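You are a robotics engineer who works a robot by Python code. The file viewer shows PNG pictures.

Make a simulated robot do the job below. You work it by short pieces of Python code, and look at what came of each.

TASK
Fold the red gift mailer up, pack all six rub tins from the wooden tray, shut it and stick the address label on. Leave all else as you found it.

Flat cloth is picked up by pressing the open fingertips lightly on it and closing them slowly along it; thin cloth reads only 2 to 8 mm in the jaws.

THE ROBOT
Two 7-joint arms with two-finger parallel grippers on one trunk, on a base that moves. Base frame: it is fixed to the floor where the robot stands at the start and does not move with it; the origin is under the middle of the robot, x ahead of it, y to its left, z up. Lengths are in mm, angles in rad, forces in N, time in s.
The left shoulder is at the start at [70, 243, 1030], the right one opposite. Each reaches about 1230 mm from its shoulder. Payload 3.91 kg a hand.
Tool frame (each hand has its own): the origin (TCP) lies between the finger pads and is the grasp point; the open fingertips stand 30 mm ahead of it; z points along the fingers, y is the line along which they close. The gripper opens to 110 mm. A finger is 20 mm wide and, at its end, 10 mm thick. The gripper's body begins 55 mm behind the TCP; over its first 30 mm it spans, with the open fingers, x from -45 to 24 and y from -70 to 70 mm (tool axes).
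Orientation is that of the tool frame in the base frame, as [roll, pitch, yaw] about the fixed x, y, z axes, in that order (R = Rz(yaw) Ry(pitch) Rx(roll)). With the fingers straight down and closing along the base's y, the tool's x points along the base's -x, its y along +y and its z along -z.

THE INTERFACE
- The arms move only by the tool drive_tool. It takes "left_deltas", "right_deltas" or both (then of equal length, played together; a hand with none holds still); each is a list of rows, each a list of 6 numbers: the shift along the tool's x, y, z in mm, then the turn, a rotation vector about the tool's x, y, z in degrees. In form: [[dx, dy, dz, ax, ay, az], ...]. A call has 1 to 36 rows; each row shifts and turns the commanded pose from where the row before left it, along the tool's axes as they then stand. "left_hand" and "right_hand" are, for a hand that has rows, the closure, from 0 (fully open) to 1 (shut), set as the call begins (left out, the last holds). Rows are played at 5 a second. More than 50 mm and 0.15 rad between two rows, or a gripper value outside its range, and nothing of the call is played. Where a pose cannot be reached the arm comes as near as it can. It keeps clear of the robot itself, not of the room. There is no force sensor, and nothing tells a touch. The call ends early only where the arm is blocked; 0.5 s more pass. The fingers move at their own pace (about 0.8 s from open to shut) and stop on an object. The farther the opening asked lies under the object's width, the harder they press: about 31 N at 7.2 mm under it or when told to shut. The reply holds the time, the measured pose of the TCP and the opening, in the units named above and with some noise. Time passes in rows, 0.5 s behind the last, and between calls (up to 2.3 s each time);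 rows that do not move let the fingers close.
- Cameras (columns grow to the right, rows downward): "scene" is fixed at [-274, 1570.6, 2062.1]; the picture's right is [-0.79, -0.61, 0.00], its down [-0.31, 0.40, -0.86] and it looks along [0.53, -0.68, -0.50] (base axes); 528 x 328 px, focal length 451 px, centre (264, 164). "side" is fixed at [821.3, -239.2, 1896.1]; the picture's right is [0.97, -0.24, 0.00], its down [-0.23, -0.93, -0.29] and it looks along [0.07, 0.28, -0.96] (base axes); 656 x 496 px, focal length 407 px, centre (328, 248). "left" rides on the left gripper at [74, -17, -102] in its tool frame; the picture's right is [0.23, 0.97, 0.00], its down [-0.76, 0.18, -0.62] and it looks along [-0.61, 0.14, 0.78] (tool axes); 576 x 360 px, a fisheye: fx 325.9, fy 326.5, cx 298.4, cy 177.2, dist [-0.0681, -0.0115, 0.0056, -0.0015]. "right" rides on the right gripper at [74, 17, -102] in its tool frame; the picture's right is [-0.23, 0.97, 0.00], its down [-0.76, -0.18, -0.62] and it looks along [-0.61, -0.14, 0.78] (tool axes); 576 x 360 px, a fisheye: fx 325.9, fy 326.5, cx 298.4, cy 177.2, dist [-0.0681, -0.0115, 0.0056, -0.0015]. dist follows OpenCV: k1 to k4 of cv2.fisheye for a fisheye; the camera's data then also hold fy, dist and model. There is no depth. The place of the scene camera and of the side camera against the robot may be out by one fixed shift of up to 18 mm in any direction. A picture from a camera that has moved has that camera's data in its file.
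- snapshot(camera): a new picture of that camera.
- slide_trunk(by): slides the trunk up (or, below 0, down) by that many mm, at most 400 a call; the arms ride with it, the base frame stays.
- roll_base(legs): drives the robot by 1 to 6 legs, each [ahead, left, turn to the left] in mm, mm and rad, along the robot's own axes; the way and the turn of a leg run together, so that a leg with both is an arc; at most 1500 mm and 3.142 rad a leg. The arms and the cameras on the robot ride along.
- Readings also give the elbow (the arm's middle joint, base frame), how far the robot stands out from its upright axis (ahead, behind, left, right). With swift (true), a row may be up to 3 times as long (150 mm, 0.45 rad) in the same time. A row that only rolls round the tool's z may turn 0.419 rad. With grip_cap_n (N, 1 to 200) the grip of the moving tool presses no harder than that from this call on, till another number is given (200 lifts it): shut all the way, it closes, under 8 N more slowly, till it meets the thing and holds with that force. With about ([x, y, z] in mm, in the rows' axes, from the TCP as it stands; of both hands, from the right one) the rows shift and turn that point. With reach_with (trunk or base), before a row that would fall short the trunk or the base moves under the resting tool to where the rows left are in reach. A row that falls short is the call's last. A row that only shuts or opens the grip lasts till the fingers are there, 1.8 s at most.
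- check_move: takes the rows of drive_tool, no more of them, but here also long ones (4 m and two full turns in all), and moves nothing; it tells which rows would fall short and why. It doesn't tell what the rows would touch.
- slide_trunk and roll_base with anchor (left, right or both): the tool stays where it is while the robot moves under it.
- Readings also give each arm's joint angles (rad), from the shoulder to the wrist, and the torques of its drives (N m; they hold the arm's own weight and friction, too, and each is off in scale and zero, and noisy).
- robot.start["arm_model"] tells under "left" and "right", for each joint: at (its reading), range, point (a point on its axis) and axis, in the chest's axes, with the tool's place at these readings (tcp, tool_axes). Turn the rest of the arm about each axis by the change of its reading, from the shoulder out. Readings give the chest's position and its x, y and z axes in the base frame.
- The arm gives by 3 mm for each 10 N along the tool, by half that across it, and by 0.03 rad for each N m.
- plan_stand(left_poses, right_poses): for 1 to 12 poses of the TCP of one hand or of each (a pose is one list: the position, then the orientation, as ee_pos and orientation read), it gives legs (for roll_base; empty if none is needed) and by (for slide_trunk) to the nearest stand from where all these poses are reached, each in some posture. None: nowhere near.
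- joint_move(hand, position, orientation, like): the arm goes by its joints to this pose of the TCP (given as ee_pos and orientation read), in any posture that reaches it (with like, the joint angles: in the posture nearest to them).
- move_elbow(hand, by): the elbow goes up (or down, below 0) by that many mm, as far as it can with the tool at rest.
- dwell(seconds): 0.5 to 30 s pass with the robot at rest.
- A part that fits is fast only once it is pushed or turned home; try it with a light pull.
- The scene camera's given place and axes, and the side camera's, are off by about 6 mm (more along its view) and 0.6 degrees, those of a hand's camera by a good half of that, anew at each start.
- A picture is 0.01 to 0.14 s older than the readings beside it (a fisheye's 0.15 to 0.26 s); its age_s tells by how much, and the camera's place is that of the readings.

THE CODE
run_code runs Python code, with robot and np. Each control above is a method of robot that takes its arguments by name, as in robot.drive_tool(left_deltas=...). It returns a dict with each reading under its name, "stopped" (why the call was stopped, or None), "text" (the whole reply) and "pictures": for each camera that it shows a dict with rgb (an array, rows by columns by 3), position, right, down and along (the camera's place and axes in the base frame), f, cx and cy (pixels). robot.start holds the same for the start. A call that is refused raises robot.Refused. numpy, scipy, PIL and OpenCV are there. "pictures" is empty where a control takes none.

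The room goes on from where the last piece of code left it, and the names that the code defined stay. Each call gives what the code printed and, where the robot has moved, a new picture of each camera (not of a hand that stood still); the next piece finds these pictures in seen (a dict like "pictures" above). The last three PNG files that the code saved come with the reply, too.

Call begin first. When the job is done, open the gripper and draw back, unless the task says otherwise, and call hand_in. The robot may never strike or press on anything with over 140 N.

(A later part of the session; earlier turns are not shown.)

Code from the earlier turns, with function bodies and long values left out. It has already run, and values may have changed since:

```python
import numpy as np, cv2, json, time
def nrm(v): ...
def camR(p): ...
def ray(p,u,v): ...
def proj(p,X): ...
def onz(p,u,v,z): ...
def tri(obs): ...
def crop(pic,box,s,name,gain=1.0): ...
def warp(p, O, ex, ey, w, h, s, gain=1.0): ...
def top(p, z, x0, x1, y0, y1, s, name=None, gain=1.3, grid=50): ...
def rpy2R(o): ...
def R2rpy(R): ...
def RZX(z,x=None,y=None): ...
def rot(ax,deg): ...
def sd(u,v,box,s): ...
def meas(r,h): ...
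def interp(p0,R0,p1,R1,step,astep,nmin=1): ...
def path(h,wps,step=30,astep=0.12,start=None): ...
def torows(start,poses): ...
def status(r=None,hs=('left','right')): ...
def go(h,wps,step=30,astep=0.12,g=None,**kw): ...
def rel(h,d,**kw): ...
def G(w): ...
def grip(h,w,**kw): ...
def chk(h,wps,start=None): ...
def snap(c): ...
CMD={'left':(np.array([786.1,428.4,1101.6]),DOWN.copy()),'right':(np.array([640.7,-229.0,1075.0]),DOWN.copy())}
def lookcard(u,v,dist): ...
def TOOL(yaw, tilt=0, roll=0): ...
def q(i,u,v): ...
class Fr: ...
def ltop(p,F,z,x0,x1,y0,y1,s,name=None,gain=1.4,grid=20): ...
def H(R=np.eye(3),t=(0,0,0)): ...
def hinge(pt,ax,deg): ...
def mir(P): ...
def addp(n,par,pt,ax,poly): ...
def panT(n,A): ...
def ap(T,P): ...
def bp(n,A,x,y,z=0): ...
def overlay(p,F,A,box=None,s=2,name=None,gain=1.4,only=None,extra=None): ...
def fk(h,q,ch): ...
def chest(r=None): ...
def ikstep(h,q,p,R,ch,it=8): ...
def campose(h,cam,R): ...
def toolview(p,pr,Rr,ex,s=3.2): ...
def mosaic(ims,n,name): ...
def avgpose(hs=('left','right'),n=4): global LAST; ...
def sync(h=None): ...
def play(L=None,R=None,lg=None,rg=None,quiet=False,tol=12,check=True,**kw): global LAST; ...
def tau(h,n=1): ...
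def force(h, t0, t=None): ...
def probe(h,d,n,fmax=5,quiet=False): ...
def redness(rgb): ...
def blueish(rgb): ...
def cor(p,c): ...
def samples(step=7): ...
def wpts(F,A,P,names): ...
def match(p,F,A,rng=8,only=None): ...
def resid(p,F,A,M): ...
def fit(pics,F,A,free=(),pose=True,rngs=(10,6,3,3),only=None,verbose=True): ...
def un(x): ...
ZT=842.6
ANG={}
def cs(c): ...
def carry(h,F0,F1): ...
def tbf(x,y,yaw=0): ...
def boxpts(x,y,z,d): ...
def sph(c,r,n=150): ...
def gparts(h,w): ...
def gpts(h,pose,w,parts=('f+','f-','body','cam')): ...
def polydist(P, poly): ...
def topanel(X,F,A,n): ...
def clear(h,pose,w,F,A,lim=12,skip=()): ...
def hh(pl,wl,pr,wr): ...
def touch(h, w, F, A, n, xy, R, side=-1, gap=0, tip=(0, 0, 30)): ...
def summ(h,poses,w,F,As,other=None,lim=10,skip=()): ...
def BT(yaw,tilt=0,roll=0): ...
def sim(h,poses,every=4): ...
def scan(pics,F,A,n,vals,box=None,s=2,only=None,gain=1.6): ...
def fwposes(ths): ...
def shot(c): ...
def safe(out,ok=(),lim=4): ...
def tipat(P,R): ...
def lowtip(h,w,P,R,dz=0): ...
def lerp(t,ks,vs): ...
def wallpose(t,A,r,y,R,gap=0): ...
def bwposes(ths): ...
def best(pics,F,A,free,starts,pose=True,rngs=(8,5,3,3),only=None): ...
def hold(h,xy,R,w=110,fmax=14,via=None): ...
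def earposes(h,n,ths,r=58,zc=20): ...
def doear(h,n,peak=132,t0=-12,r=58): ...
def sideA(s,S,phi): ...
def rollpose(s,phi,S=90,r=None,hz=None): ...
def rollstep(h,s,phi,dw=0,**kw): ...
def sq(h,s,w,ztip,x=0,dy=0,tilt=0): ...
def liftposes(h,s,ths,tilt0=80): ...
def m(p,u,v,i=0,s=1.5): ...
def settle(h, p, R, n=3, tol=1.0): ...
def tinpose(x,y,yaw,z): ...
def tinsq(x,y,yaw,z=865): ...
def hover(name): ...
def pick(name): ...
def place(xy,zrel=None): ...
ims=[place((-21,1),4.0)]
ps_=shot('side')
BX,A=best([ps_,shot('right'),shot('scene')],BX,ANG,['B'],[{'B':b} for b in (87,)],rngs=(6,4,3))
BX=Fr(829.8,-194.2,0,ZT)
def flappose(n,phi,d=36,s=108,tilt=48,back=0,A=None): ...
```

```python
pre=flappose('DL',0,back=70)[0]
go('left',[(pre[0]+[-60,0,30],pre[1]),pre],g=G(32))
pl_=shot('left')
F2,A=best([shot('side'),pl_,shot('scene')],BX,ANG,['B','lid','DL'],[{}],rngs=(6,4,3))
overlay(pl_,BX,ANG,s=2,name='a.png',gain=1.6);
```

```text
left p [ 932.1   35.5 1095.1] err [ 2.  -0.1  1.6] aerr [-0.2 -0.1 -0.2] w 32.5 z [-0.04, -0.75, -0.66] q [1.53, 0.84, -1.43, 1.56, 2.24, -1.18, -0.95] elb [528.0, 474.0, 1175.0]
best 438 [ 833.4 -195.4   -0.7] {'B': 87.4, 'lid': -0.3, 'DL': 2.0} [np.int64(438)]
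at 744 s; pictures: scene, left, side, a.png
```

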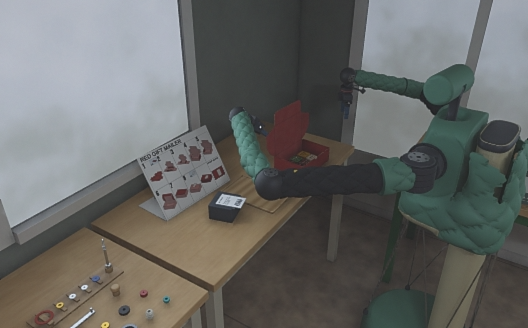

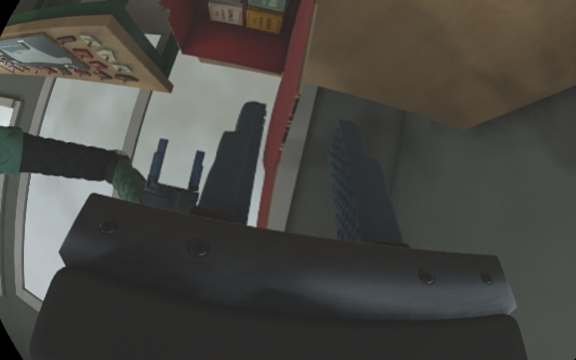

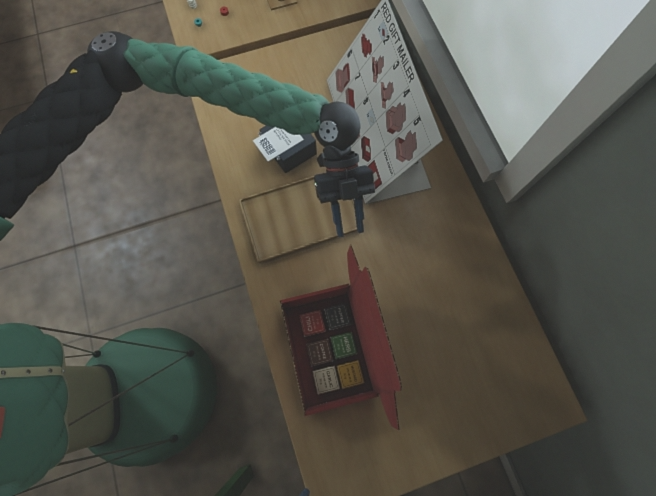

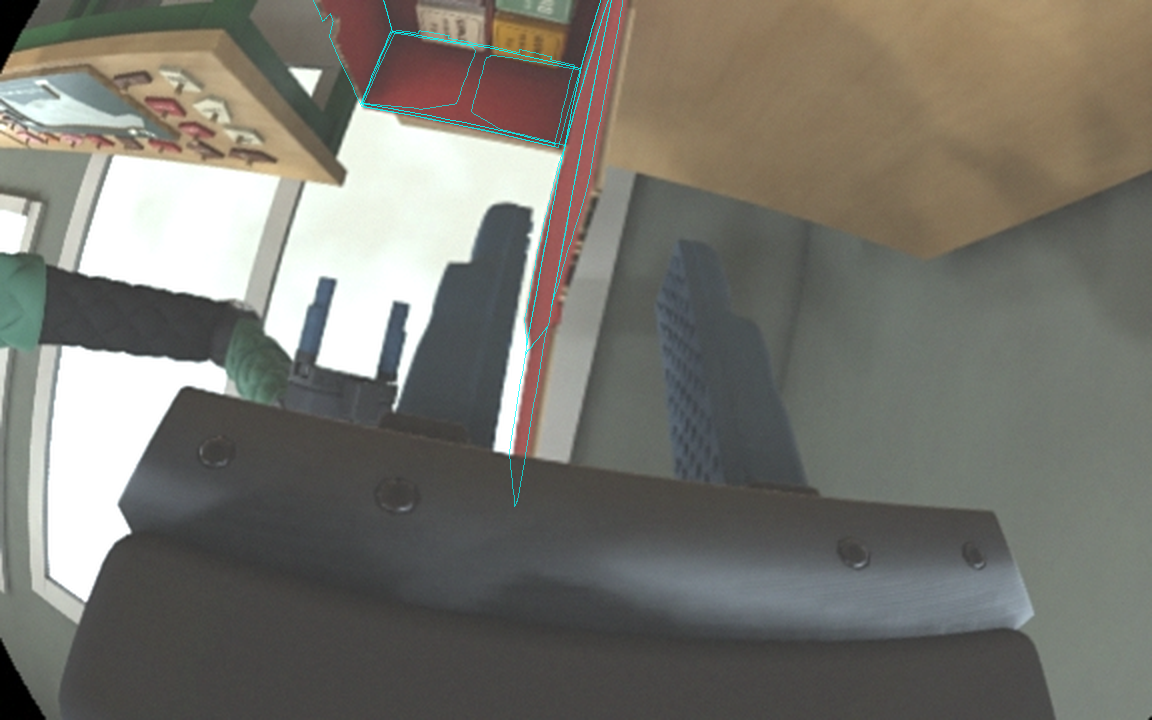

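```python
BX=Fr(830.8,-194.5,-0.1,ZT)
go('left',[flappose('DL',0)[0]],step=12,quiet=True)
grip('left',0,grip_cap_n=15)
PA=[flappose('DL',t) for t in range(0,139,3)]
play(L=[p for p,_ in PA[1:25]])
A=PA[24][1]
mosaic([overlay(shot('side'),BX,A,(240,200,460,440),3),overlay(shot('left'),BX,A,(100,0,430,360),2)],2,'a.png')
```

```text
left p [ 928.7  -18.3 1047.8] err [ 0.1 -1.4  1.1] aerr [-0.2  0.3 -0.1] w 2.5 z [-0.05, -0.75, -0.66] q [1.48, 0.79, -1.44, 1.58, 2.18, -1.1, -0.92] elb [545.0, 451.0, 1154.0]
left p [ 872.   -56.9 1051.8] err [-0.5 -0.8  1.6] aerr [-0.2  0.1 -0.2] w 2.7 z [0.66, -0.24, -0.71] q [1.73, 0.79, -1.74, 2.06, 0.93, -1.04, 1.18] elb [543.0, 450.0, 1242.0]
at 754 s; pictures: scene, left, side, a.png
```

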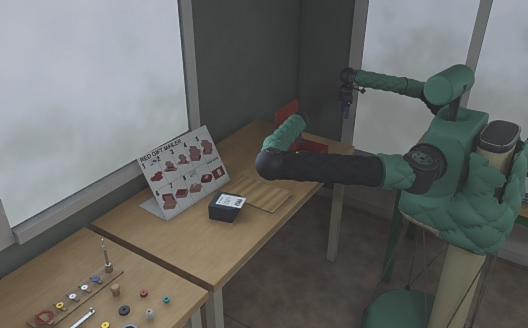

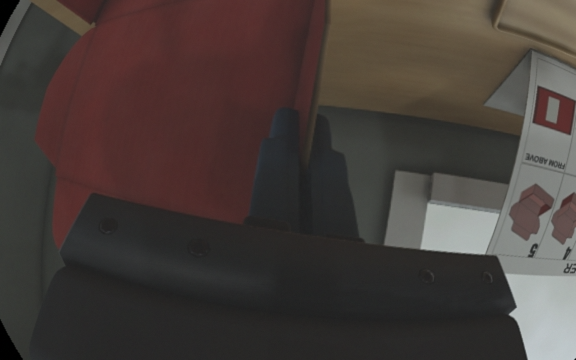

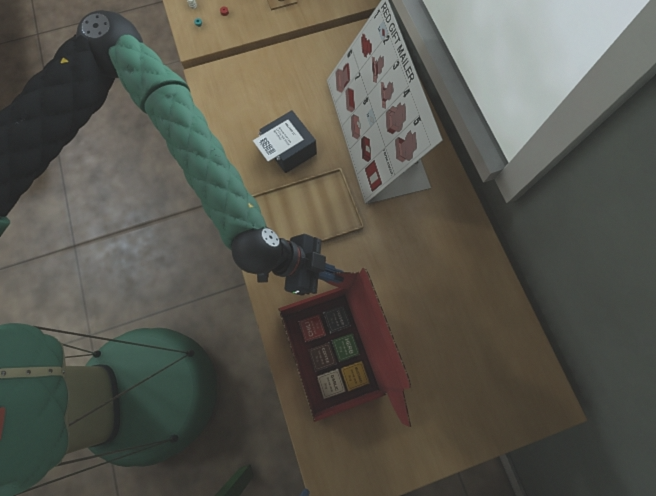

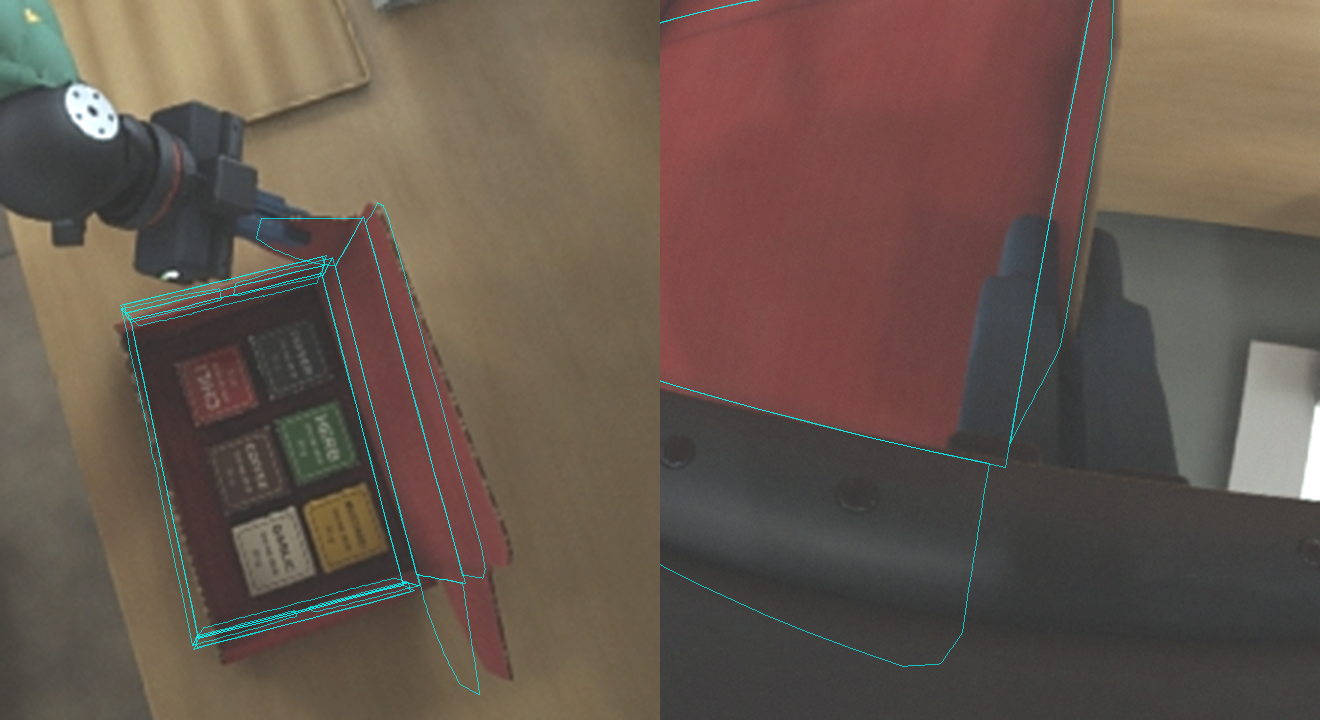

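```python
ps_=shot('side'); pr_=shot('right'); pc_=shot('scene')
F2,A=best([ps_,pr_],Fr(841,-203,6,ZT),dict(ANG,DL=66),['lid'],[{}],rngs=(8,5,3,3))
overlay(ps_,F2,A,(240,200,460,440),4,'a.png')
BXo=BX; BX=F2; ANG.update(lid=A['lid'],DL=66)
R=BT(0,32,180); ph=tipat(BX.w(-25,-126.5,42),R)
print(BX.l(CMD['left'][0]),BXo.l(CMD['left'][0]))
wps=[(ph[0]+[-30,-10,130],BT(0,20,-100)),(ph[0]+[-20,0,80],R),ph]
summ('right',path('right',wps,10),36,BX,ANG,(CMD['left'],3),lim=20)
print([hh(flappose('DL',t)[0],3,ph,10) for t in (90,110,125,140)])
R2=BT(0,25,0); ph2=tipat(BX.w(-25,-126.5,42),R2)
print([hh(flappose('DL',t)[0],3,ph2,10) for t in (90,110,125,140)], clear('right',ph2,36,BX,ANG,20))
```

```text
best 198 [ 833.4 -202.3    5.3] {'lid': -0.6} [np.int64(198)]
[ 52.5 141.9 207.6] [ 41.5 138.5 207.6]
right {'hands': (189.0, 20), 'f+:SR': (10.7, 31), 'f+:tR': (13.6, 30), 'f-:tR': (14.5, 35), 'f-:IR': (11.5, 35), 'f+:eFR': (13.3, 31), 'f-:eFR': (19.0, 35)}
[162.8, 106.8, 72.8, 59.3]
[156.1, 102.2, 63.4, 54.5] {'f+:eFR': 19.0, 'f+:tR': 14.5, 'f+:IR': 11.5, 'f-:eFR': 14.0, 'f-:SR': 11.5, 'f-:tR': 14.5}
at 755 s; pictures: scene, side, a.png
```

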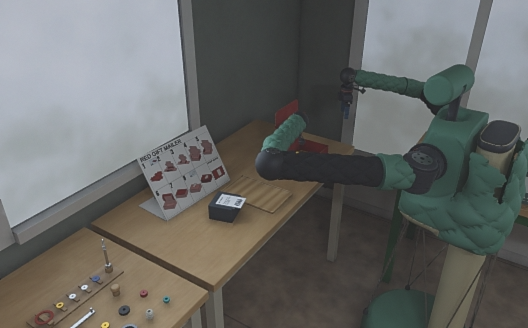

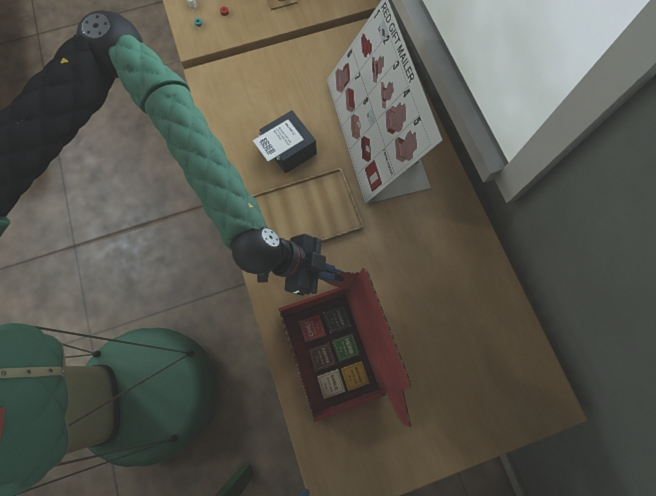

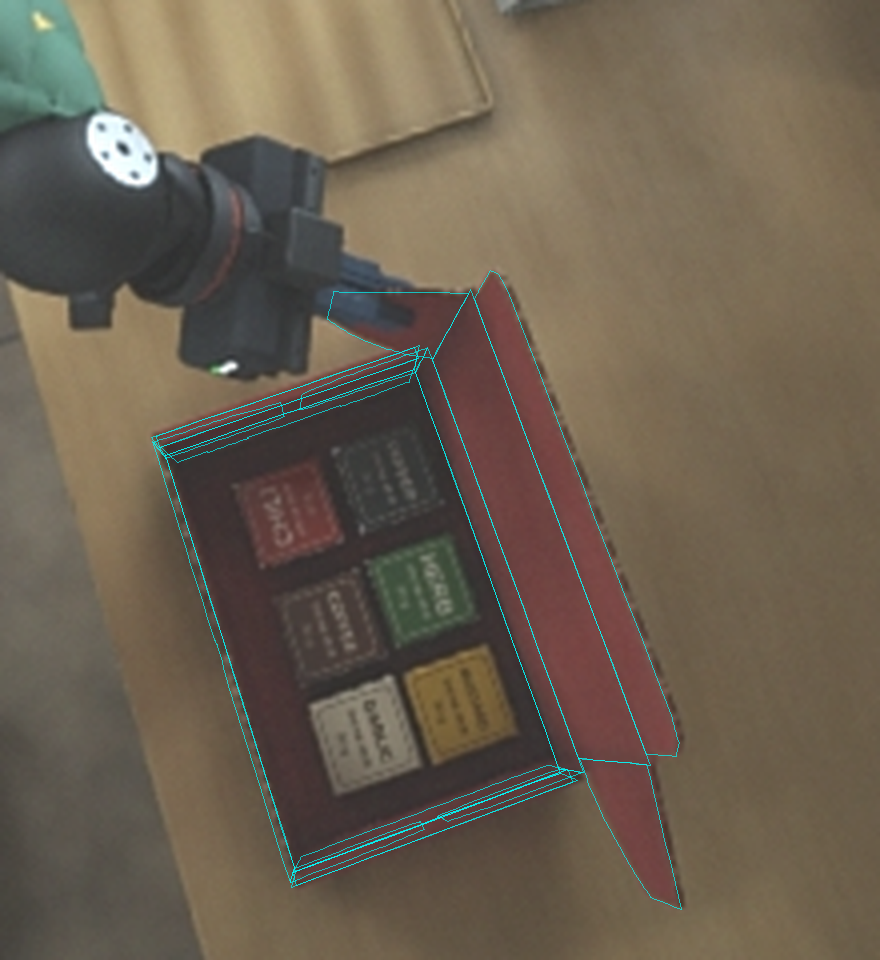

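```python
wps=[(ph2[0]+[-20,0,90],R2),ph2]
safe(summ('right',path('right',wps,10),36,BX,ANG,(CMD['left'],3)))
go('right',wps[:1],g=G(36),quiet=True); settle('right',*wps[0]); rel('right',[20,0,-90],step=12,quiet=True)
grip('right',0,grip_cap_n=20)
def about(h,n,A0,vals,start=None):
    p,R=start or CMD[h]; T0=H(BX.R,BX.o)@panT(n,A0); out=[]
    for v in vals:
        T=H(BX.R,BX.o)@panT(n,dict(A0,**{n:v}))@np.linalg.inv(T0); out.append((ap(T,p),T[:3,:3]@R))
    return out
X=about('left','DL',dict(ANG,DL=66.6),np.arange(69,139,3))
safe(summ('left',X,3,BX,[dict(ANG,DL=t) for t in np.arange(69,139,3)],(CMD['right'],10)),ok=[('f','DL')])
play(L=X)
A=dict(ANG,DL=138)
im1=overlay(shot('side'),BX,A,(240,200,460,440),3)
play(L=X[-2:8:-1])
grip('left',34,grip_cap_n=200)
p,R=CMD['left']; go('left',[(p-R[:,2]*70,R)],step=12)
ps_=shot('side'); pl_=shot('left')
mosaic([im1,scan(ps_,BX,ANG,'DL',[80,90,100],(240,200,460,440),3)],2,'a.png')
scan(pl_,BX,ANG,'DL',[80,90,100],s=2).save('b.png')
```

```text
right {'hands': (185.6, 16)}
right p [ 806.9 -333.4  912. ] err [-0.5  0.6 -0.7] aerr [0.1 0.3 0.2] w 9.1 z [0.42, 0.04, -0.91] q [1.15, 0.87, -1.27, 2.09, 0.94, -1.46, 1.07] elb [490.0, -785.0, 1050.0]
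left {'f+:DL': (0.9, 0), 'f-:DL': (0.0, 0), 'hands': (60.3, 23), 'f-:lid': (7.9, 23)}
left p [ 887.5 -114.7 1052.5] err [-0.1 -1.3  3. ] aerr [-0.4  0.1 -0.6] w 2.7 z [0.4, 0.59, -0.7] q [1.83, 0.34, -1.89, 1.74, 1.2, -1.86, 2.22] elb [646.0, 237.0, 1313.0]
left p [ 869.4  -82.  1053.1] err [-0.3 -0.3  2.6] aerr [-0.3  0.2 -0.1] w 2.7 z [0.68, 0.14, -0.72] q [1.9, 0.57, -1.95, 2.01, 0.95, -1.36, 1.76] elb [594.0, 354.0, 1334.0]
left p [ 869.3  -83.  1051.2] err [-0.4 -1.3  0.7] aerr [ 0.  -0.1 -0. ] w 34.4 z [0.68, 0.15, -0.71] q [1.9, 0.56, -1.95, 2.01, 0.94, -1.37, 1.77] elb [596.0, 355.0, 1331.0]
left p [ 821.4  -91.2 1101.3] err [-0.5  0.9  0.7] aerr [ 0.  -0.2 -0.1] w 34.4 z [0.69, 0.15, -0.71] q [1.97, 0.58, -1.9, 2.1, 1.02, -1.45, 1.79] elb [580.0, 355.0, 1360.0]
at 774 s; pictures: scene, right, left, side, a.png, b.png
```

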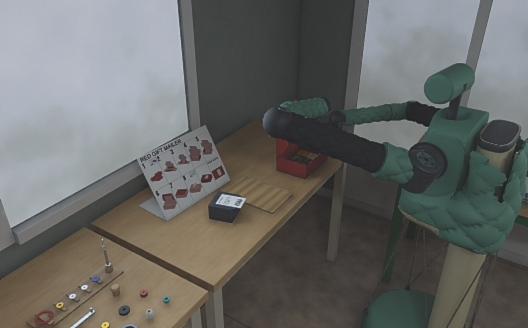

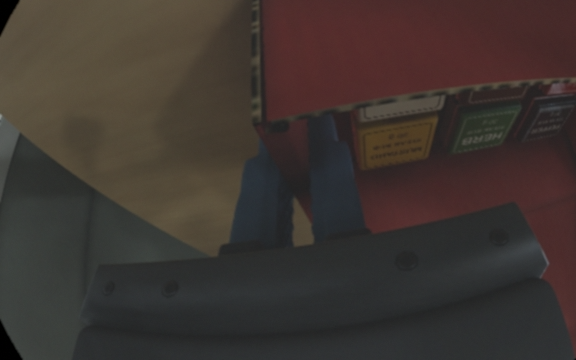

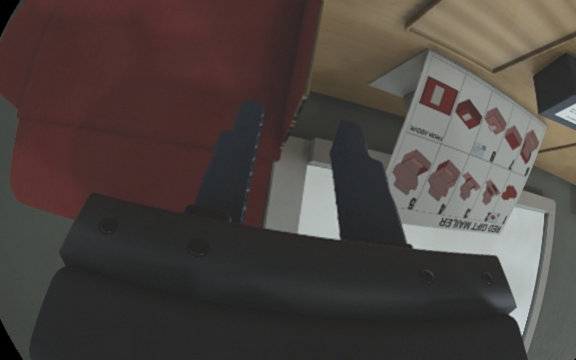

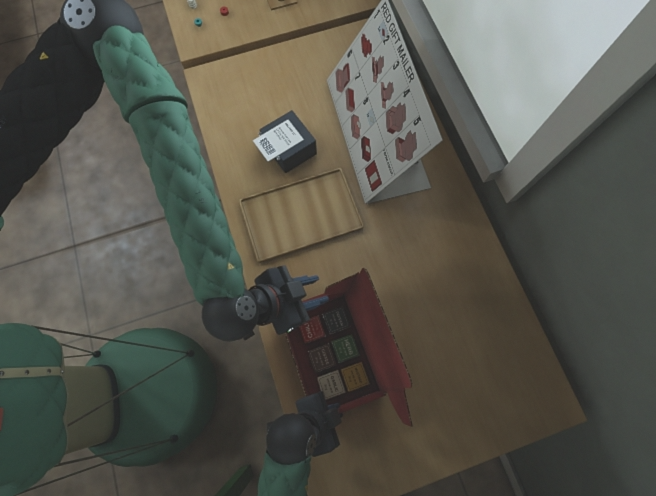

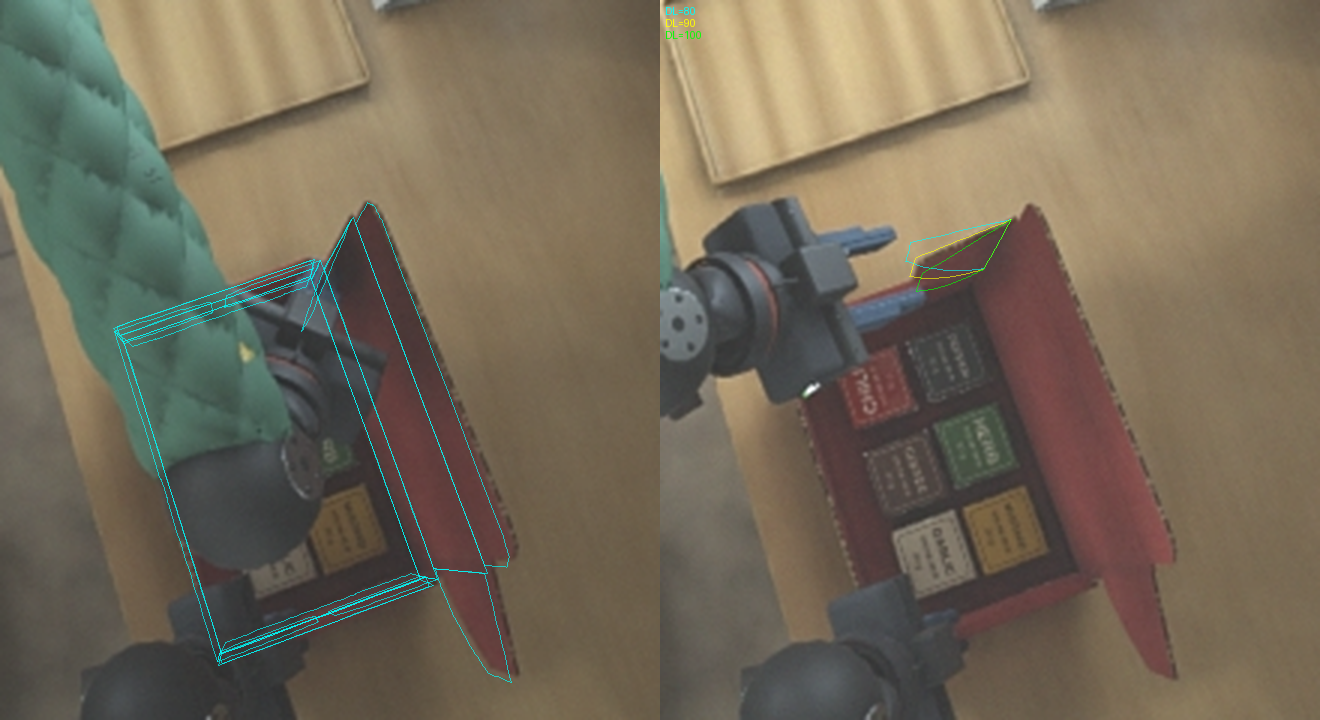

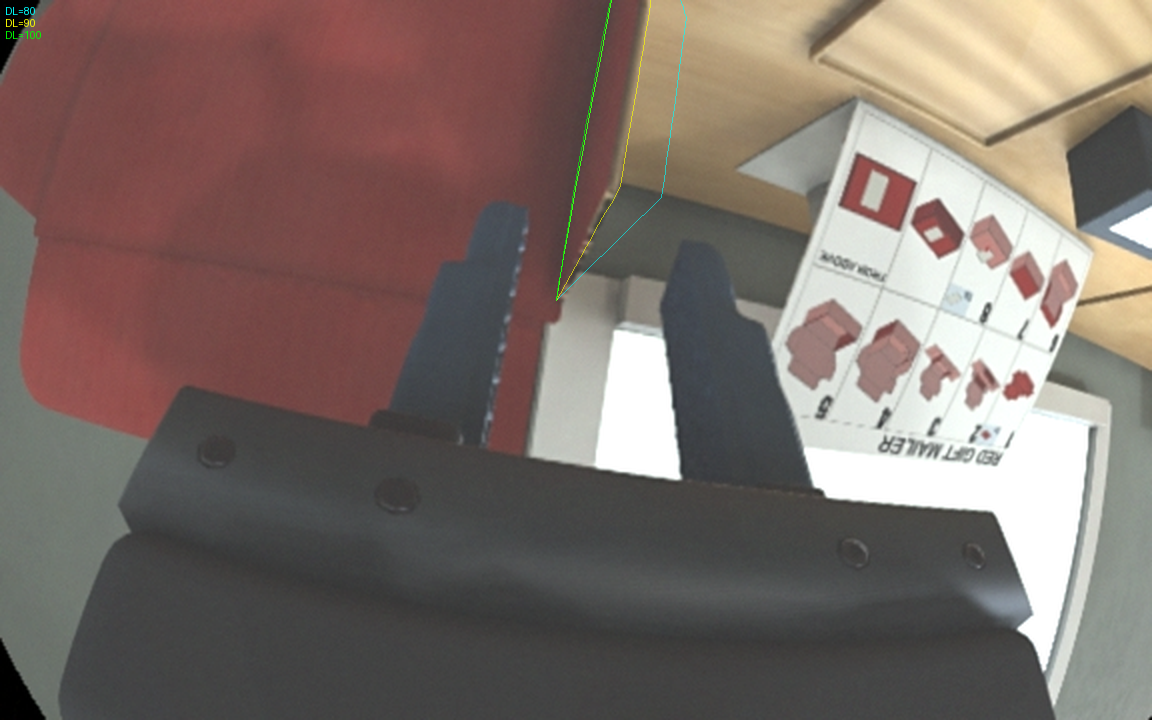

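```python
ANG['DL']=92
R2=BT(0,25,0); ph=tipat(BX.w(-25,126.5,42),R2)
wps=[(ph[0]+[-45,0,110],R2),(ph[0]+[-20,0,70],R2)]
safe(summ('left',path('left',wps+[ph],10),36,BX,ANG,(CMD['right'],10)))
go('left',wps,g=G(36),quiet=True); settle('left',*wps[1]); rel('left',[20,0,-70],step=12,quiet=True)
grip('right',36,grip_cap_n=200,quiet=True); rel('right',[-25,0,90],step=15,quiet=True)
grip('left',0,grip_cap_n=20)
pre=flappose('DR',3,back=70)[0]
wps=[(pre[0]+[-90,0,0],BT(45,35)),pre]
safe(summ('right',path('right',wps,10),36,BX,ANG,(CMD['left'],10)))
go('right',wps,g=G(32))
pr_=shot('right')
F2,A=best([shot('side'),pr_,shot('scene')],BX,ANG,['lid','DR'],[{}],rngs=(6,4,3))
overlay(pr_,BX,ANG,s=2,name='a.png',gain=1.6);
```

```text
left {'hands': (143.3, 24)}
left p [785.6 -80.3 912.1] err [-1.  -1.   2.8] aerr [-0.  -0.1  0.3] w 9.0 z [0.42, 0.04, -0.91] q [1.74, 0.61, -1.98, 2.08, 1.07, -1.25, 1.7] elb [597.0, 375.0, 1258.0]
right {'hands': (157.4, 0)}
right p [ 949.5 -421.1 1092.9] err [-1.2  1.  -0.9] aerr [-0.2  0.2  0.4] w 31.9 z [-0.09, 0.74, -0.67] q [1.23, 0.81, -0.94, 1.45, 2.02, -1.51, -0.96] elb [522.0, -764.0, 1075.0]
best 268 [ 838.1 -204.6    6. ] {'lid': -0.1, 'DR': 6.1} [np.int64(268)]
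at 788 s; pictures: scene, right, left, side, a.png
```

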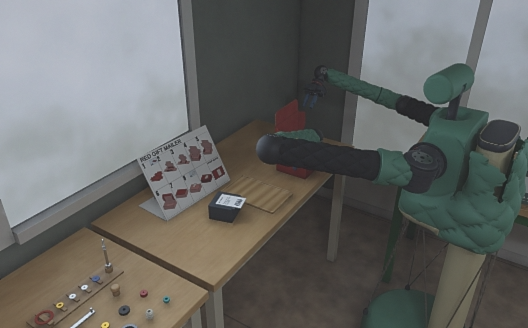

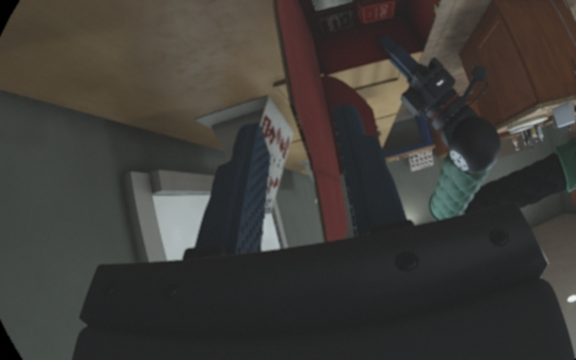

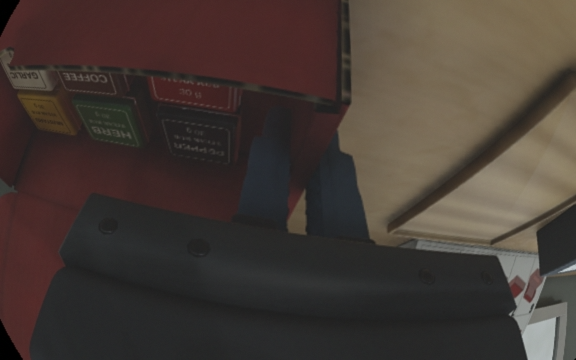

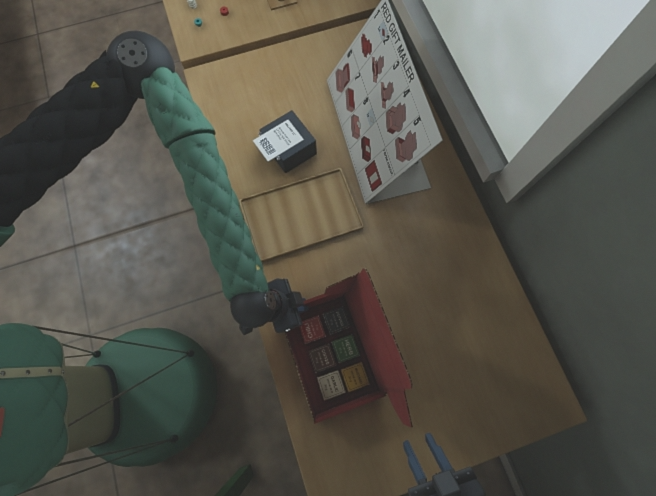

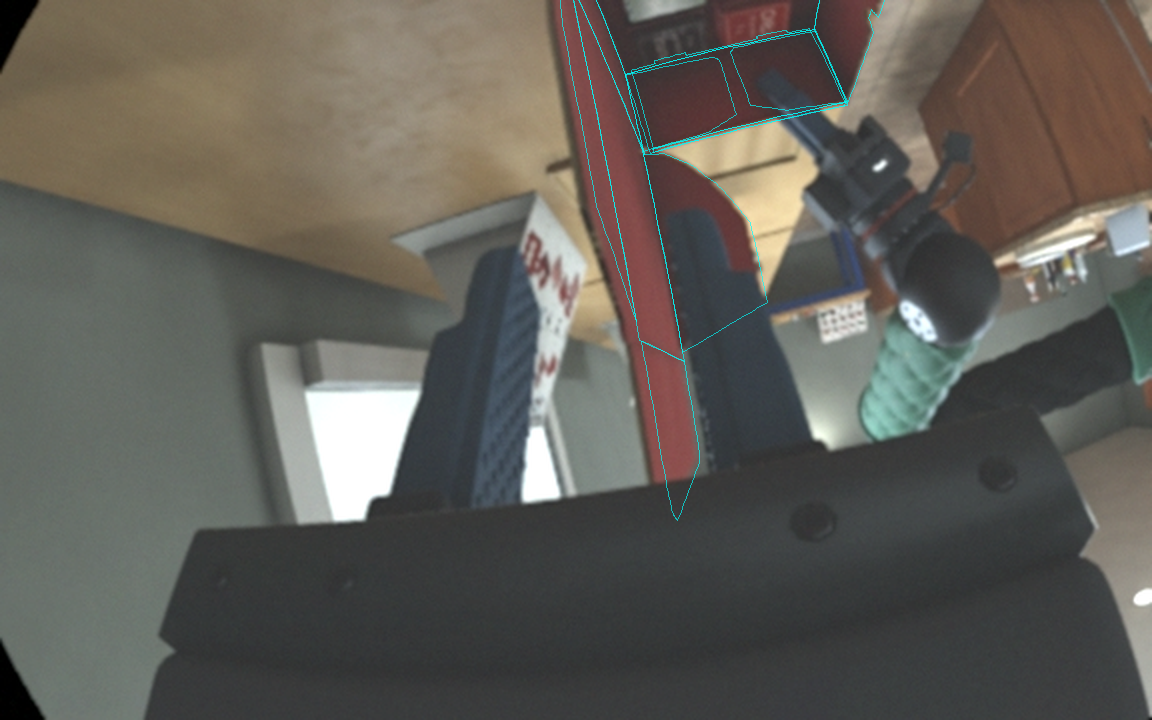

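```python
BX=Fr(835.3,-203,5.5,ZT); ANG.update(lid=-0.5,DR=3)
go('right',[flappose('DR',3)[0]],step=12,quiet=True)
grip('right',0,grip_cap_n=15)
ts=np.arange(6,142,3); X=[flappose('DR',t)[0] for t in ts]
safe(summ('right',X,3,BX,[dict(ANG,DR=t) for t in ts],(CMD['left'],10)),ok=[('f','DR')])
play(R=X[:25],quiet=True); play(R=X[25:])
im1=overlay(shot('side'),BX,dict(ANG,DR=141),(240,200,460,440),3)
play(R=X[-2:29:-1])
grip('right',34,grip_cap_n=200)
p,R=CMD['right']; go('right',[(p-R[:,2]*70,R)],step=12)
ps_=shot('side'); pr_=shot('right')
mosaic([im1,scan(ps_,BX,ANG,'DR',[80,90,100],(240,200,460,440),3)],2,'a.png')
scan(pr_,BX,ANG,'DR',[80,90,100],s=2).save('b.png')
```

```text
right p [ 945.3 -371.1 1046. ] err [-2.2 -0.3 -0.9] aerr [ 0.   0.1 -0.4] w 2.5 z [-0.08, 0.74, -0.67] q [1.17, 0.77, -0.95, 1.49, 1.97, -1.43, -0.93] elb [528.0, -747.0, 1050.0]
right {'f+:DR': (0.5, 0), 'f-:DR': (0.0, 0), 'hands': (52.2, 43), 'body:T': (9.6, 45)}
right p [ 900.2 -271.3 1049.2] err [-2.2  0.4 -0.1] aerr [0.  0.1 0.4] w 2.5 z [0.48, -0.53, -0.7] q [1.47, 0.54, -1.45, 1.83, 0.76, -2.02, 1.84] elb [626.0, -637.0, 1148.0]
right p [ 884.9 -311.2 1050.9] err [-0.8  1.9  0.1] aerr [-0.2  0.2 -0.1] w 2.5 z [0.69, -0.02, -0.72] q [1.48, 0.82, -1.46, 2.05, 0.79, -1.39, 1.28] elb [536.0, -764.0, 1165.0]
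right p [ 883.9 -311.2 1050.7] err [-1.8  1.9 -0.1] aerr [-0.   0.  -0.3] w 34.5 z [0.69, -0.01, -0.72] q [1.48, 0.82, -1.46, 2.05, 0.79, -1.39, 1.28] elb [536.0, -764.0, 1165.0]
right p [ 834.7 -310.1 1101.2] err [-2.4  2.2  0.1] aerr [ 0.1  0.  -0.2] w 34.5 z [0.69, -0.01, -0.72] q [1.52, 0.85, -1.41, 2.16, 0.86, -1.49, 1.3] elb [527.0, -778.0, 1184.0]
at 808 s; pictures: scene, right, side, a.png, b.png
```

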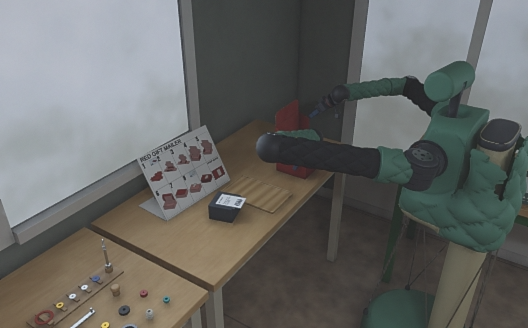

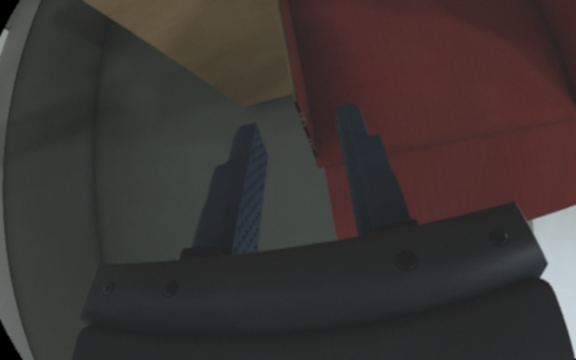

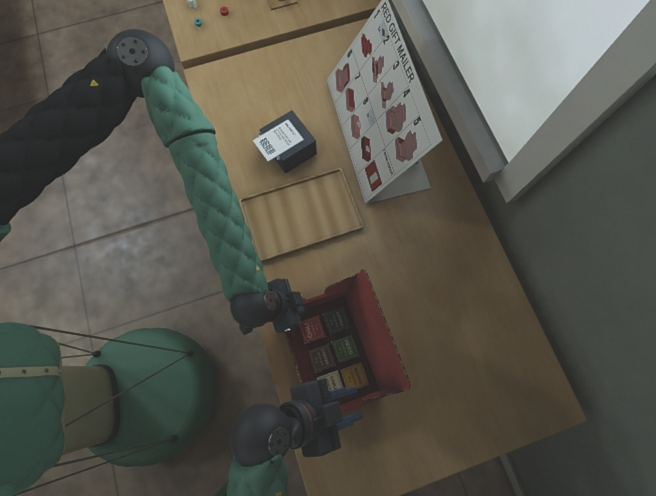

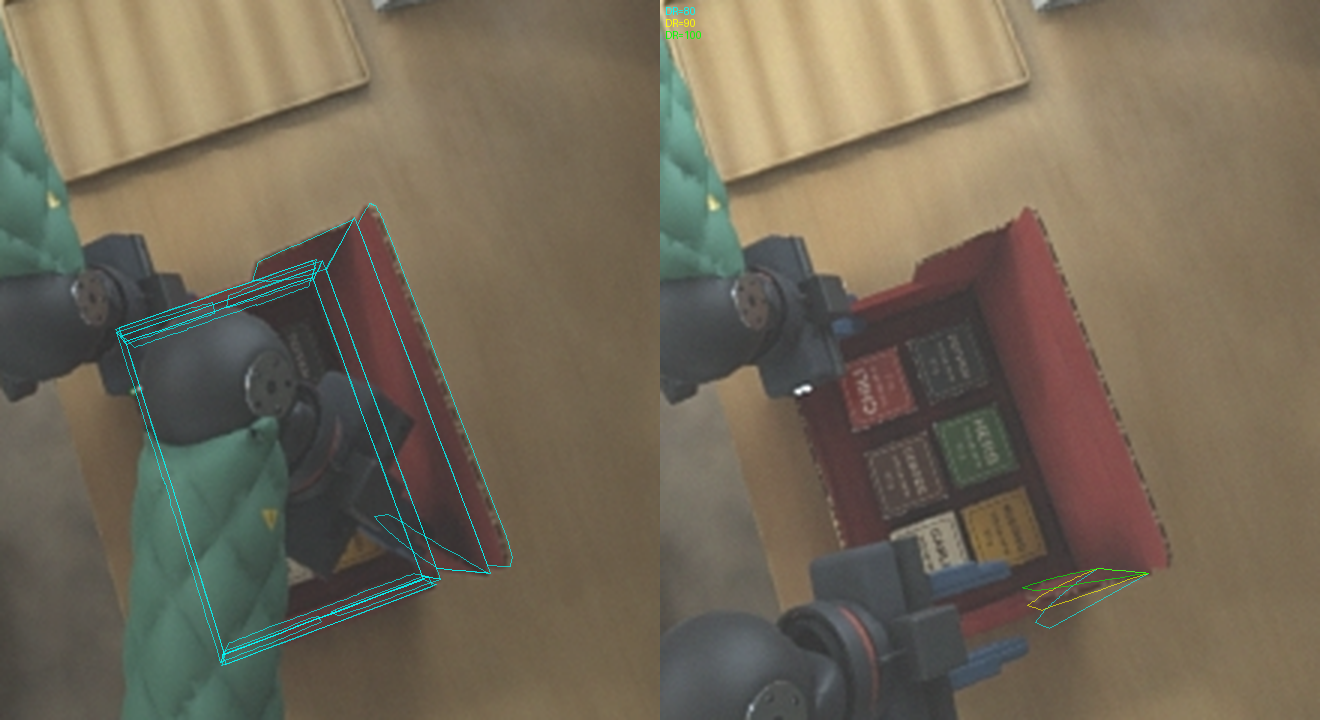

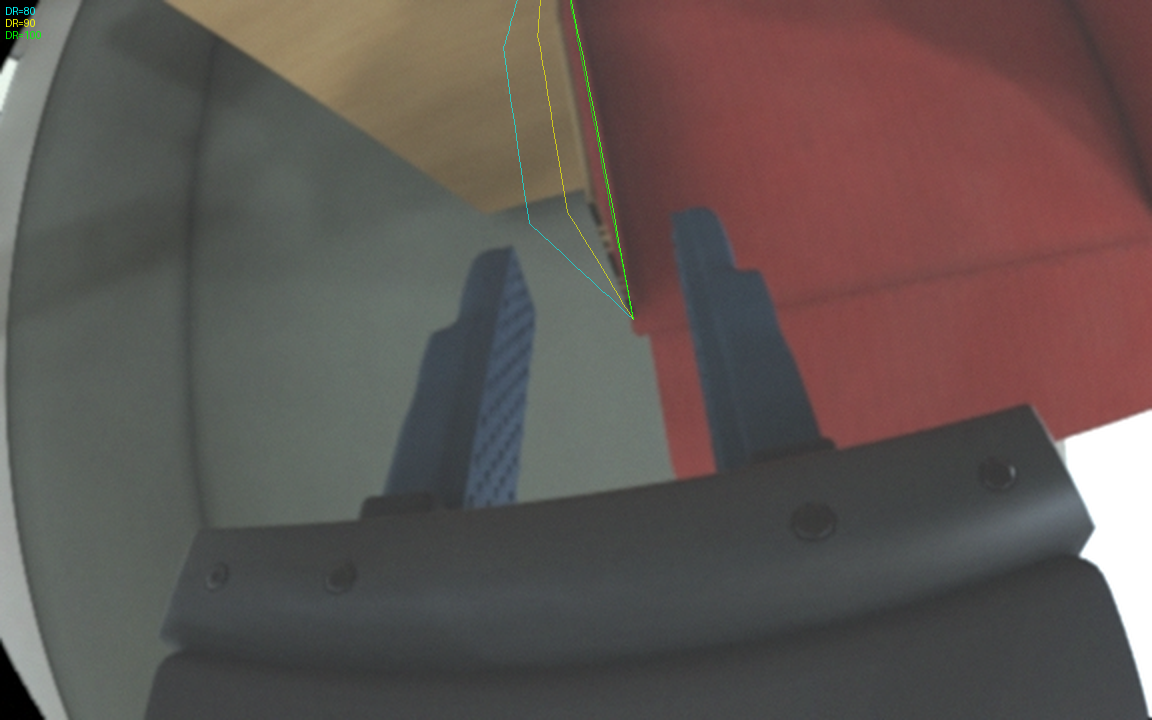

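```python
ANG.update(DR=95,DL=91)
ps_=shot('side'); F2,A=best([ps_,shot('scene'),shot('right')],BX,ANG,['lid'],[{}],rngs=(5,4,3))
def tuckpose(phi,lam=0,r=36,y=-20,tilt=25,back=0):
    A=dict(ANG,T=phi,lid=lam); T=panT('T',A)
    tip=BX.w(ap(T,[325+r,y,-1.0])); out=BX.R@T[:3,0]; side=BX.R@np.array([0,-1.,0])
    z=-out*np.cos(np.radians(tilt))-side*np.sin(np.radians(tilt))
    R=RZX(z,x=side)
    return (tip-z*(30+back),R),A
PA=[tuckpose(t,-0.5) for t in range(0,101,4)]
summ('right',[p for p,_ in PA],3,BX,[a for _,a in PA],(CMD['left'],10),lim=20)
pre=tuckpose(0,-0.5,back=62)[0]
wps=[(np.array([830,-330,1190.]),BT(45,30)),(pre[0]+[-40,-20,10],pre[1]),pre]
summ('right',path('right',wps,10),34,BX,ANG,(CMD['left'],10),lim=20)
chk('right',wps+[p for p,_ in PA[::5]]); sim('right',path('right',wps)+[p for p,_ in PA],5);
```

```text
best 184 [ 836.3 -200.     5.2] {'lid': 0.5} [np.int64(184)]
right {'f+:T': (0.5, 0), 'f-:T': (0.0, 0), 'hands': (96.6, 25)}
right {'hands': (150.6, 0), 'f-:T': (19.5, 24)}
right every row is in reach
0 [1.53, 0.87, -1.4, 2.13, 0.93, -1.41, 1.16] 0 0 elb [ 521. -784. 1186.] wr [ 709. -325. 1253.]
5 [1.59, 0.93, -1.34, 2.02, 1.42, -1.27, 0.45] 0 0 elb [ 498. -806. 1213.] wr [ 747. -387. 1326.]
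10 [1.6, 0.81, -1.29, 1.78, 1.79, -1.4, -0.22] 0 0 elb [ 541. -764. 1220.] wr [ 837. -388. 1368.]
15 [1.61, 0.61, -1.29, 1.45, 1.93, -1.61, -0.73] 0 0 elb [ 609. -673. 1226.] wr [ 950. -340. 1379.]
20 [1.55, 0.63, -1.32, 1.58, 1.74, -1.4, -0.74] 0 0 elb [ 604. -683. 1196.] wr [ 914. -309. 1316.]
25 [1.52, 0.73, -1.32, 1.8, 1.45, -1.16, -0.69] 0 0 elb [ 572. -727. 1183.] wr [ 837. -316. 1291.]
30 [1.45, 0.81, -1.34, 1.98, 1.06, -0.95, -0.58] 0 0 elb [ 543. -760. 1158.] wr [ 772. -323. 1241.]
35 [1.31, 0.85, -1.3, 2.08, 0.54, -0.8, -0.43] 0 0 elb [ 519. -776. 1105.] wr [ 729. -327. 1172.]
40 [1.07, 0.83, -1.19, 2.1, -0.03, -0.68, -0.29] 0 0 elb [ 491. -772. 1021.] wr [ 712. -328. 1092.]
42 [0.95, 0.81, -1.11, 2.09, -0.27, -0.61, -0.24] 0 0 elb [ 478. -763.  980.] wr [ 713. -328. 1060.]
at 808 s; pictures: scene, side
```

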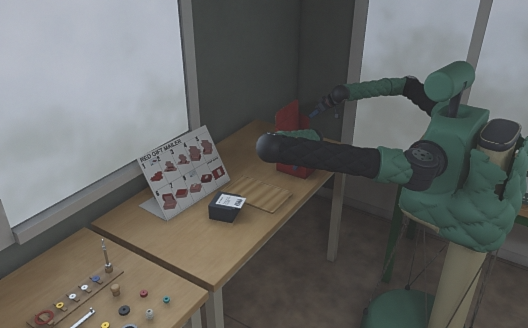

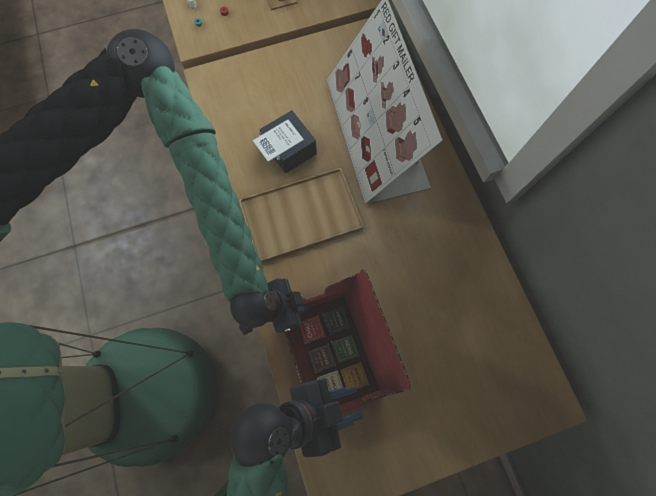

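```python
BX=Fr(835.5,-202,5.4,ZT); ANG['lid']=0
pre=tuckpose(0,0,back=62)[0]
go('right',wps[:2]+[pre],g=G(34))
pr_=shot('right')
overlay(pr_,BX,ANG,s=2,name='a.png',gain=1.6);
```

```text
right p [ 946.2 -250.1 1202.1] err [-1.4  0.5 -0.1] aerr [ 0.1  0.1 -0.2] w 34.5 z [-0.1, 0.42, -0.9] q [1.63, 0.58, -1.27, 1.43, 1.92, -1.63, -0.72] elb [614.0, -660.0, 1220.0]
at 813 s; pictures: scene, right, side, a.png
```

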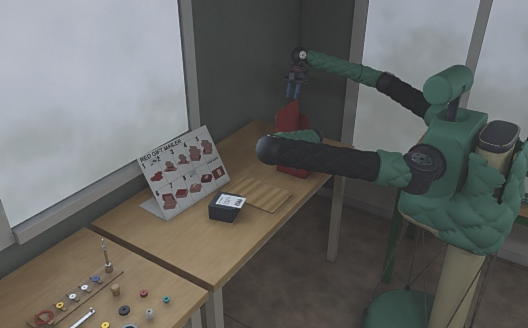

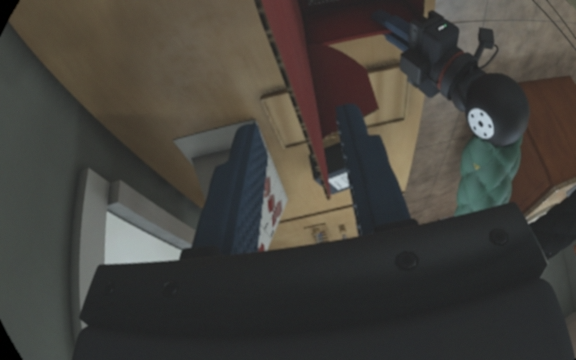

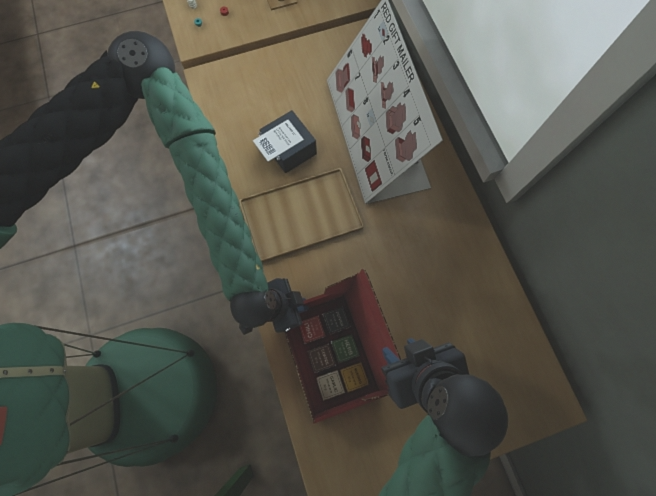

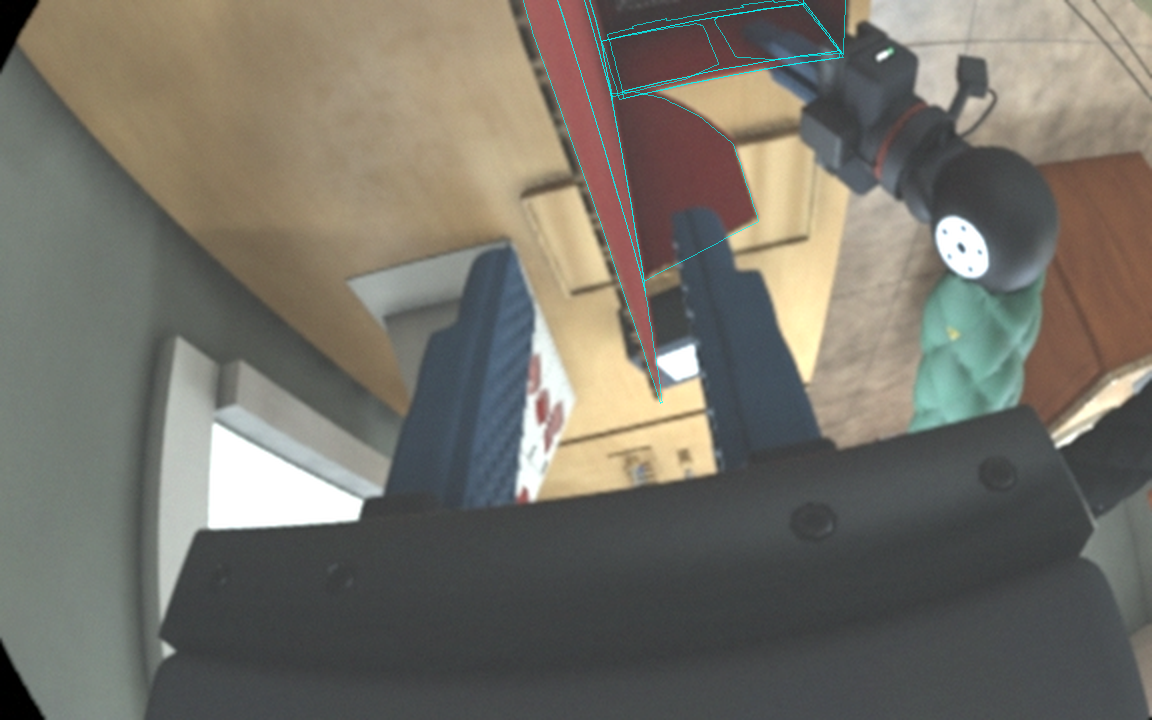

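```python
go('right',[tuckpose(0,0)[0]],step=12,quiet=True)
grip('right',0,grip_cap_n=12)
X=[tuckpose(t,0)[0] for t in np.arange(3.5,99,3.5)]
X=[(p-[0,0,1.2*i/len(X)],R) for i,(p,R) in enumerate(X)]
play(R=X)
im1=overlay(shot('right'),BX,dict(ANG,T=98),s=1.5,gain=1.8)
play(R=X[-2:16:-1])
mosaic([im1,overlay(shot('right'),BX,dict(ANG,T=63),s=1.5,gain=1.8)],2,'a.png')
```

```text
right p [ 941.2 -223.5 1146.1] err [-0.5  1.3 -0.1] aerr [-0.   0.3 -0. ] w 2.5 z [-0.1, 0.41, -0.9] q [1.56, 0.57, -1.28, 1.48, 1.87, -1.56, -0.71] elb [616.0, -655.0, 1195.0]
right p [ 874.1 -227.1 1079.5] err [0.  4.1 1.5] aerr [ 0.   0.6 -0.2] w 2.7 z [0.86, 0.5, 0.06] q [1.01, 0.82, -1.13, 2.12, -0.18, -0.66, -0.27] elb [484.0, -766.0, 985.0]
right p [ 882.6 -228.3 1115.9] err [-0.6  2.   0.5] aerr [-0.2  0.5 -0.1] w 2.5 z [0.73, 0.49, -0.47] q [1.42, 0.84, -1.32, 2.07, 0.8, -0.89, -0.48] elb [533.0, -771.0, 1129.0]
at 827 s; pictures: scene, right, side, a.png
```

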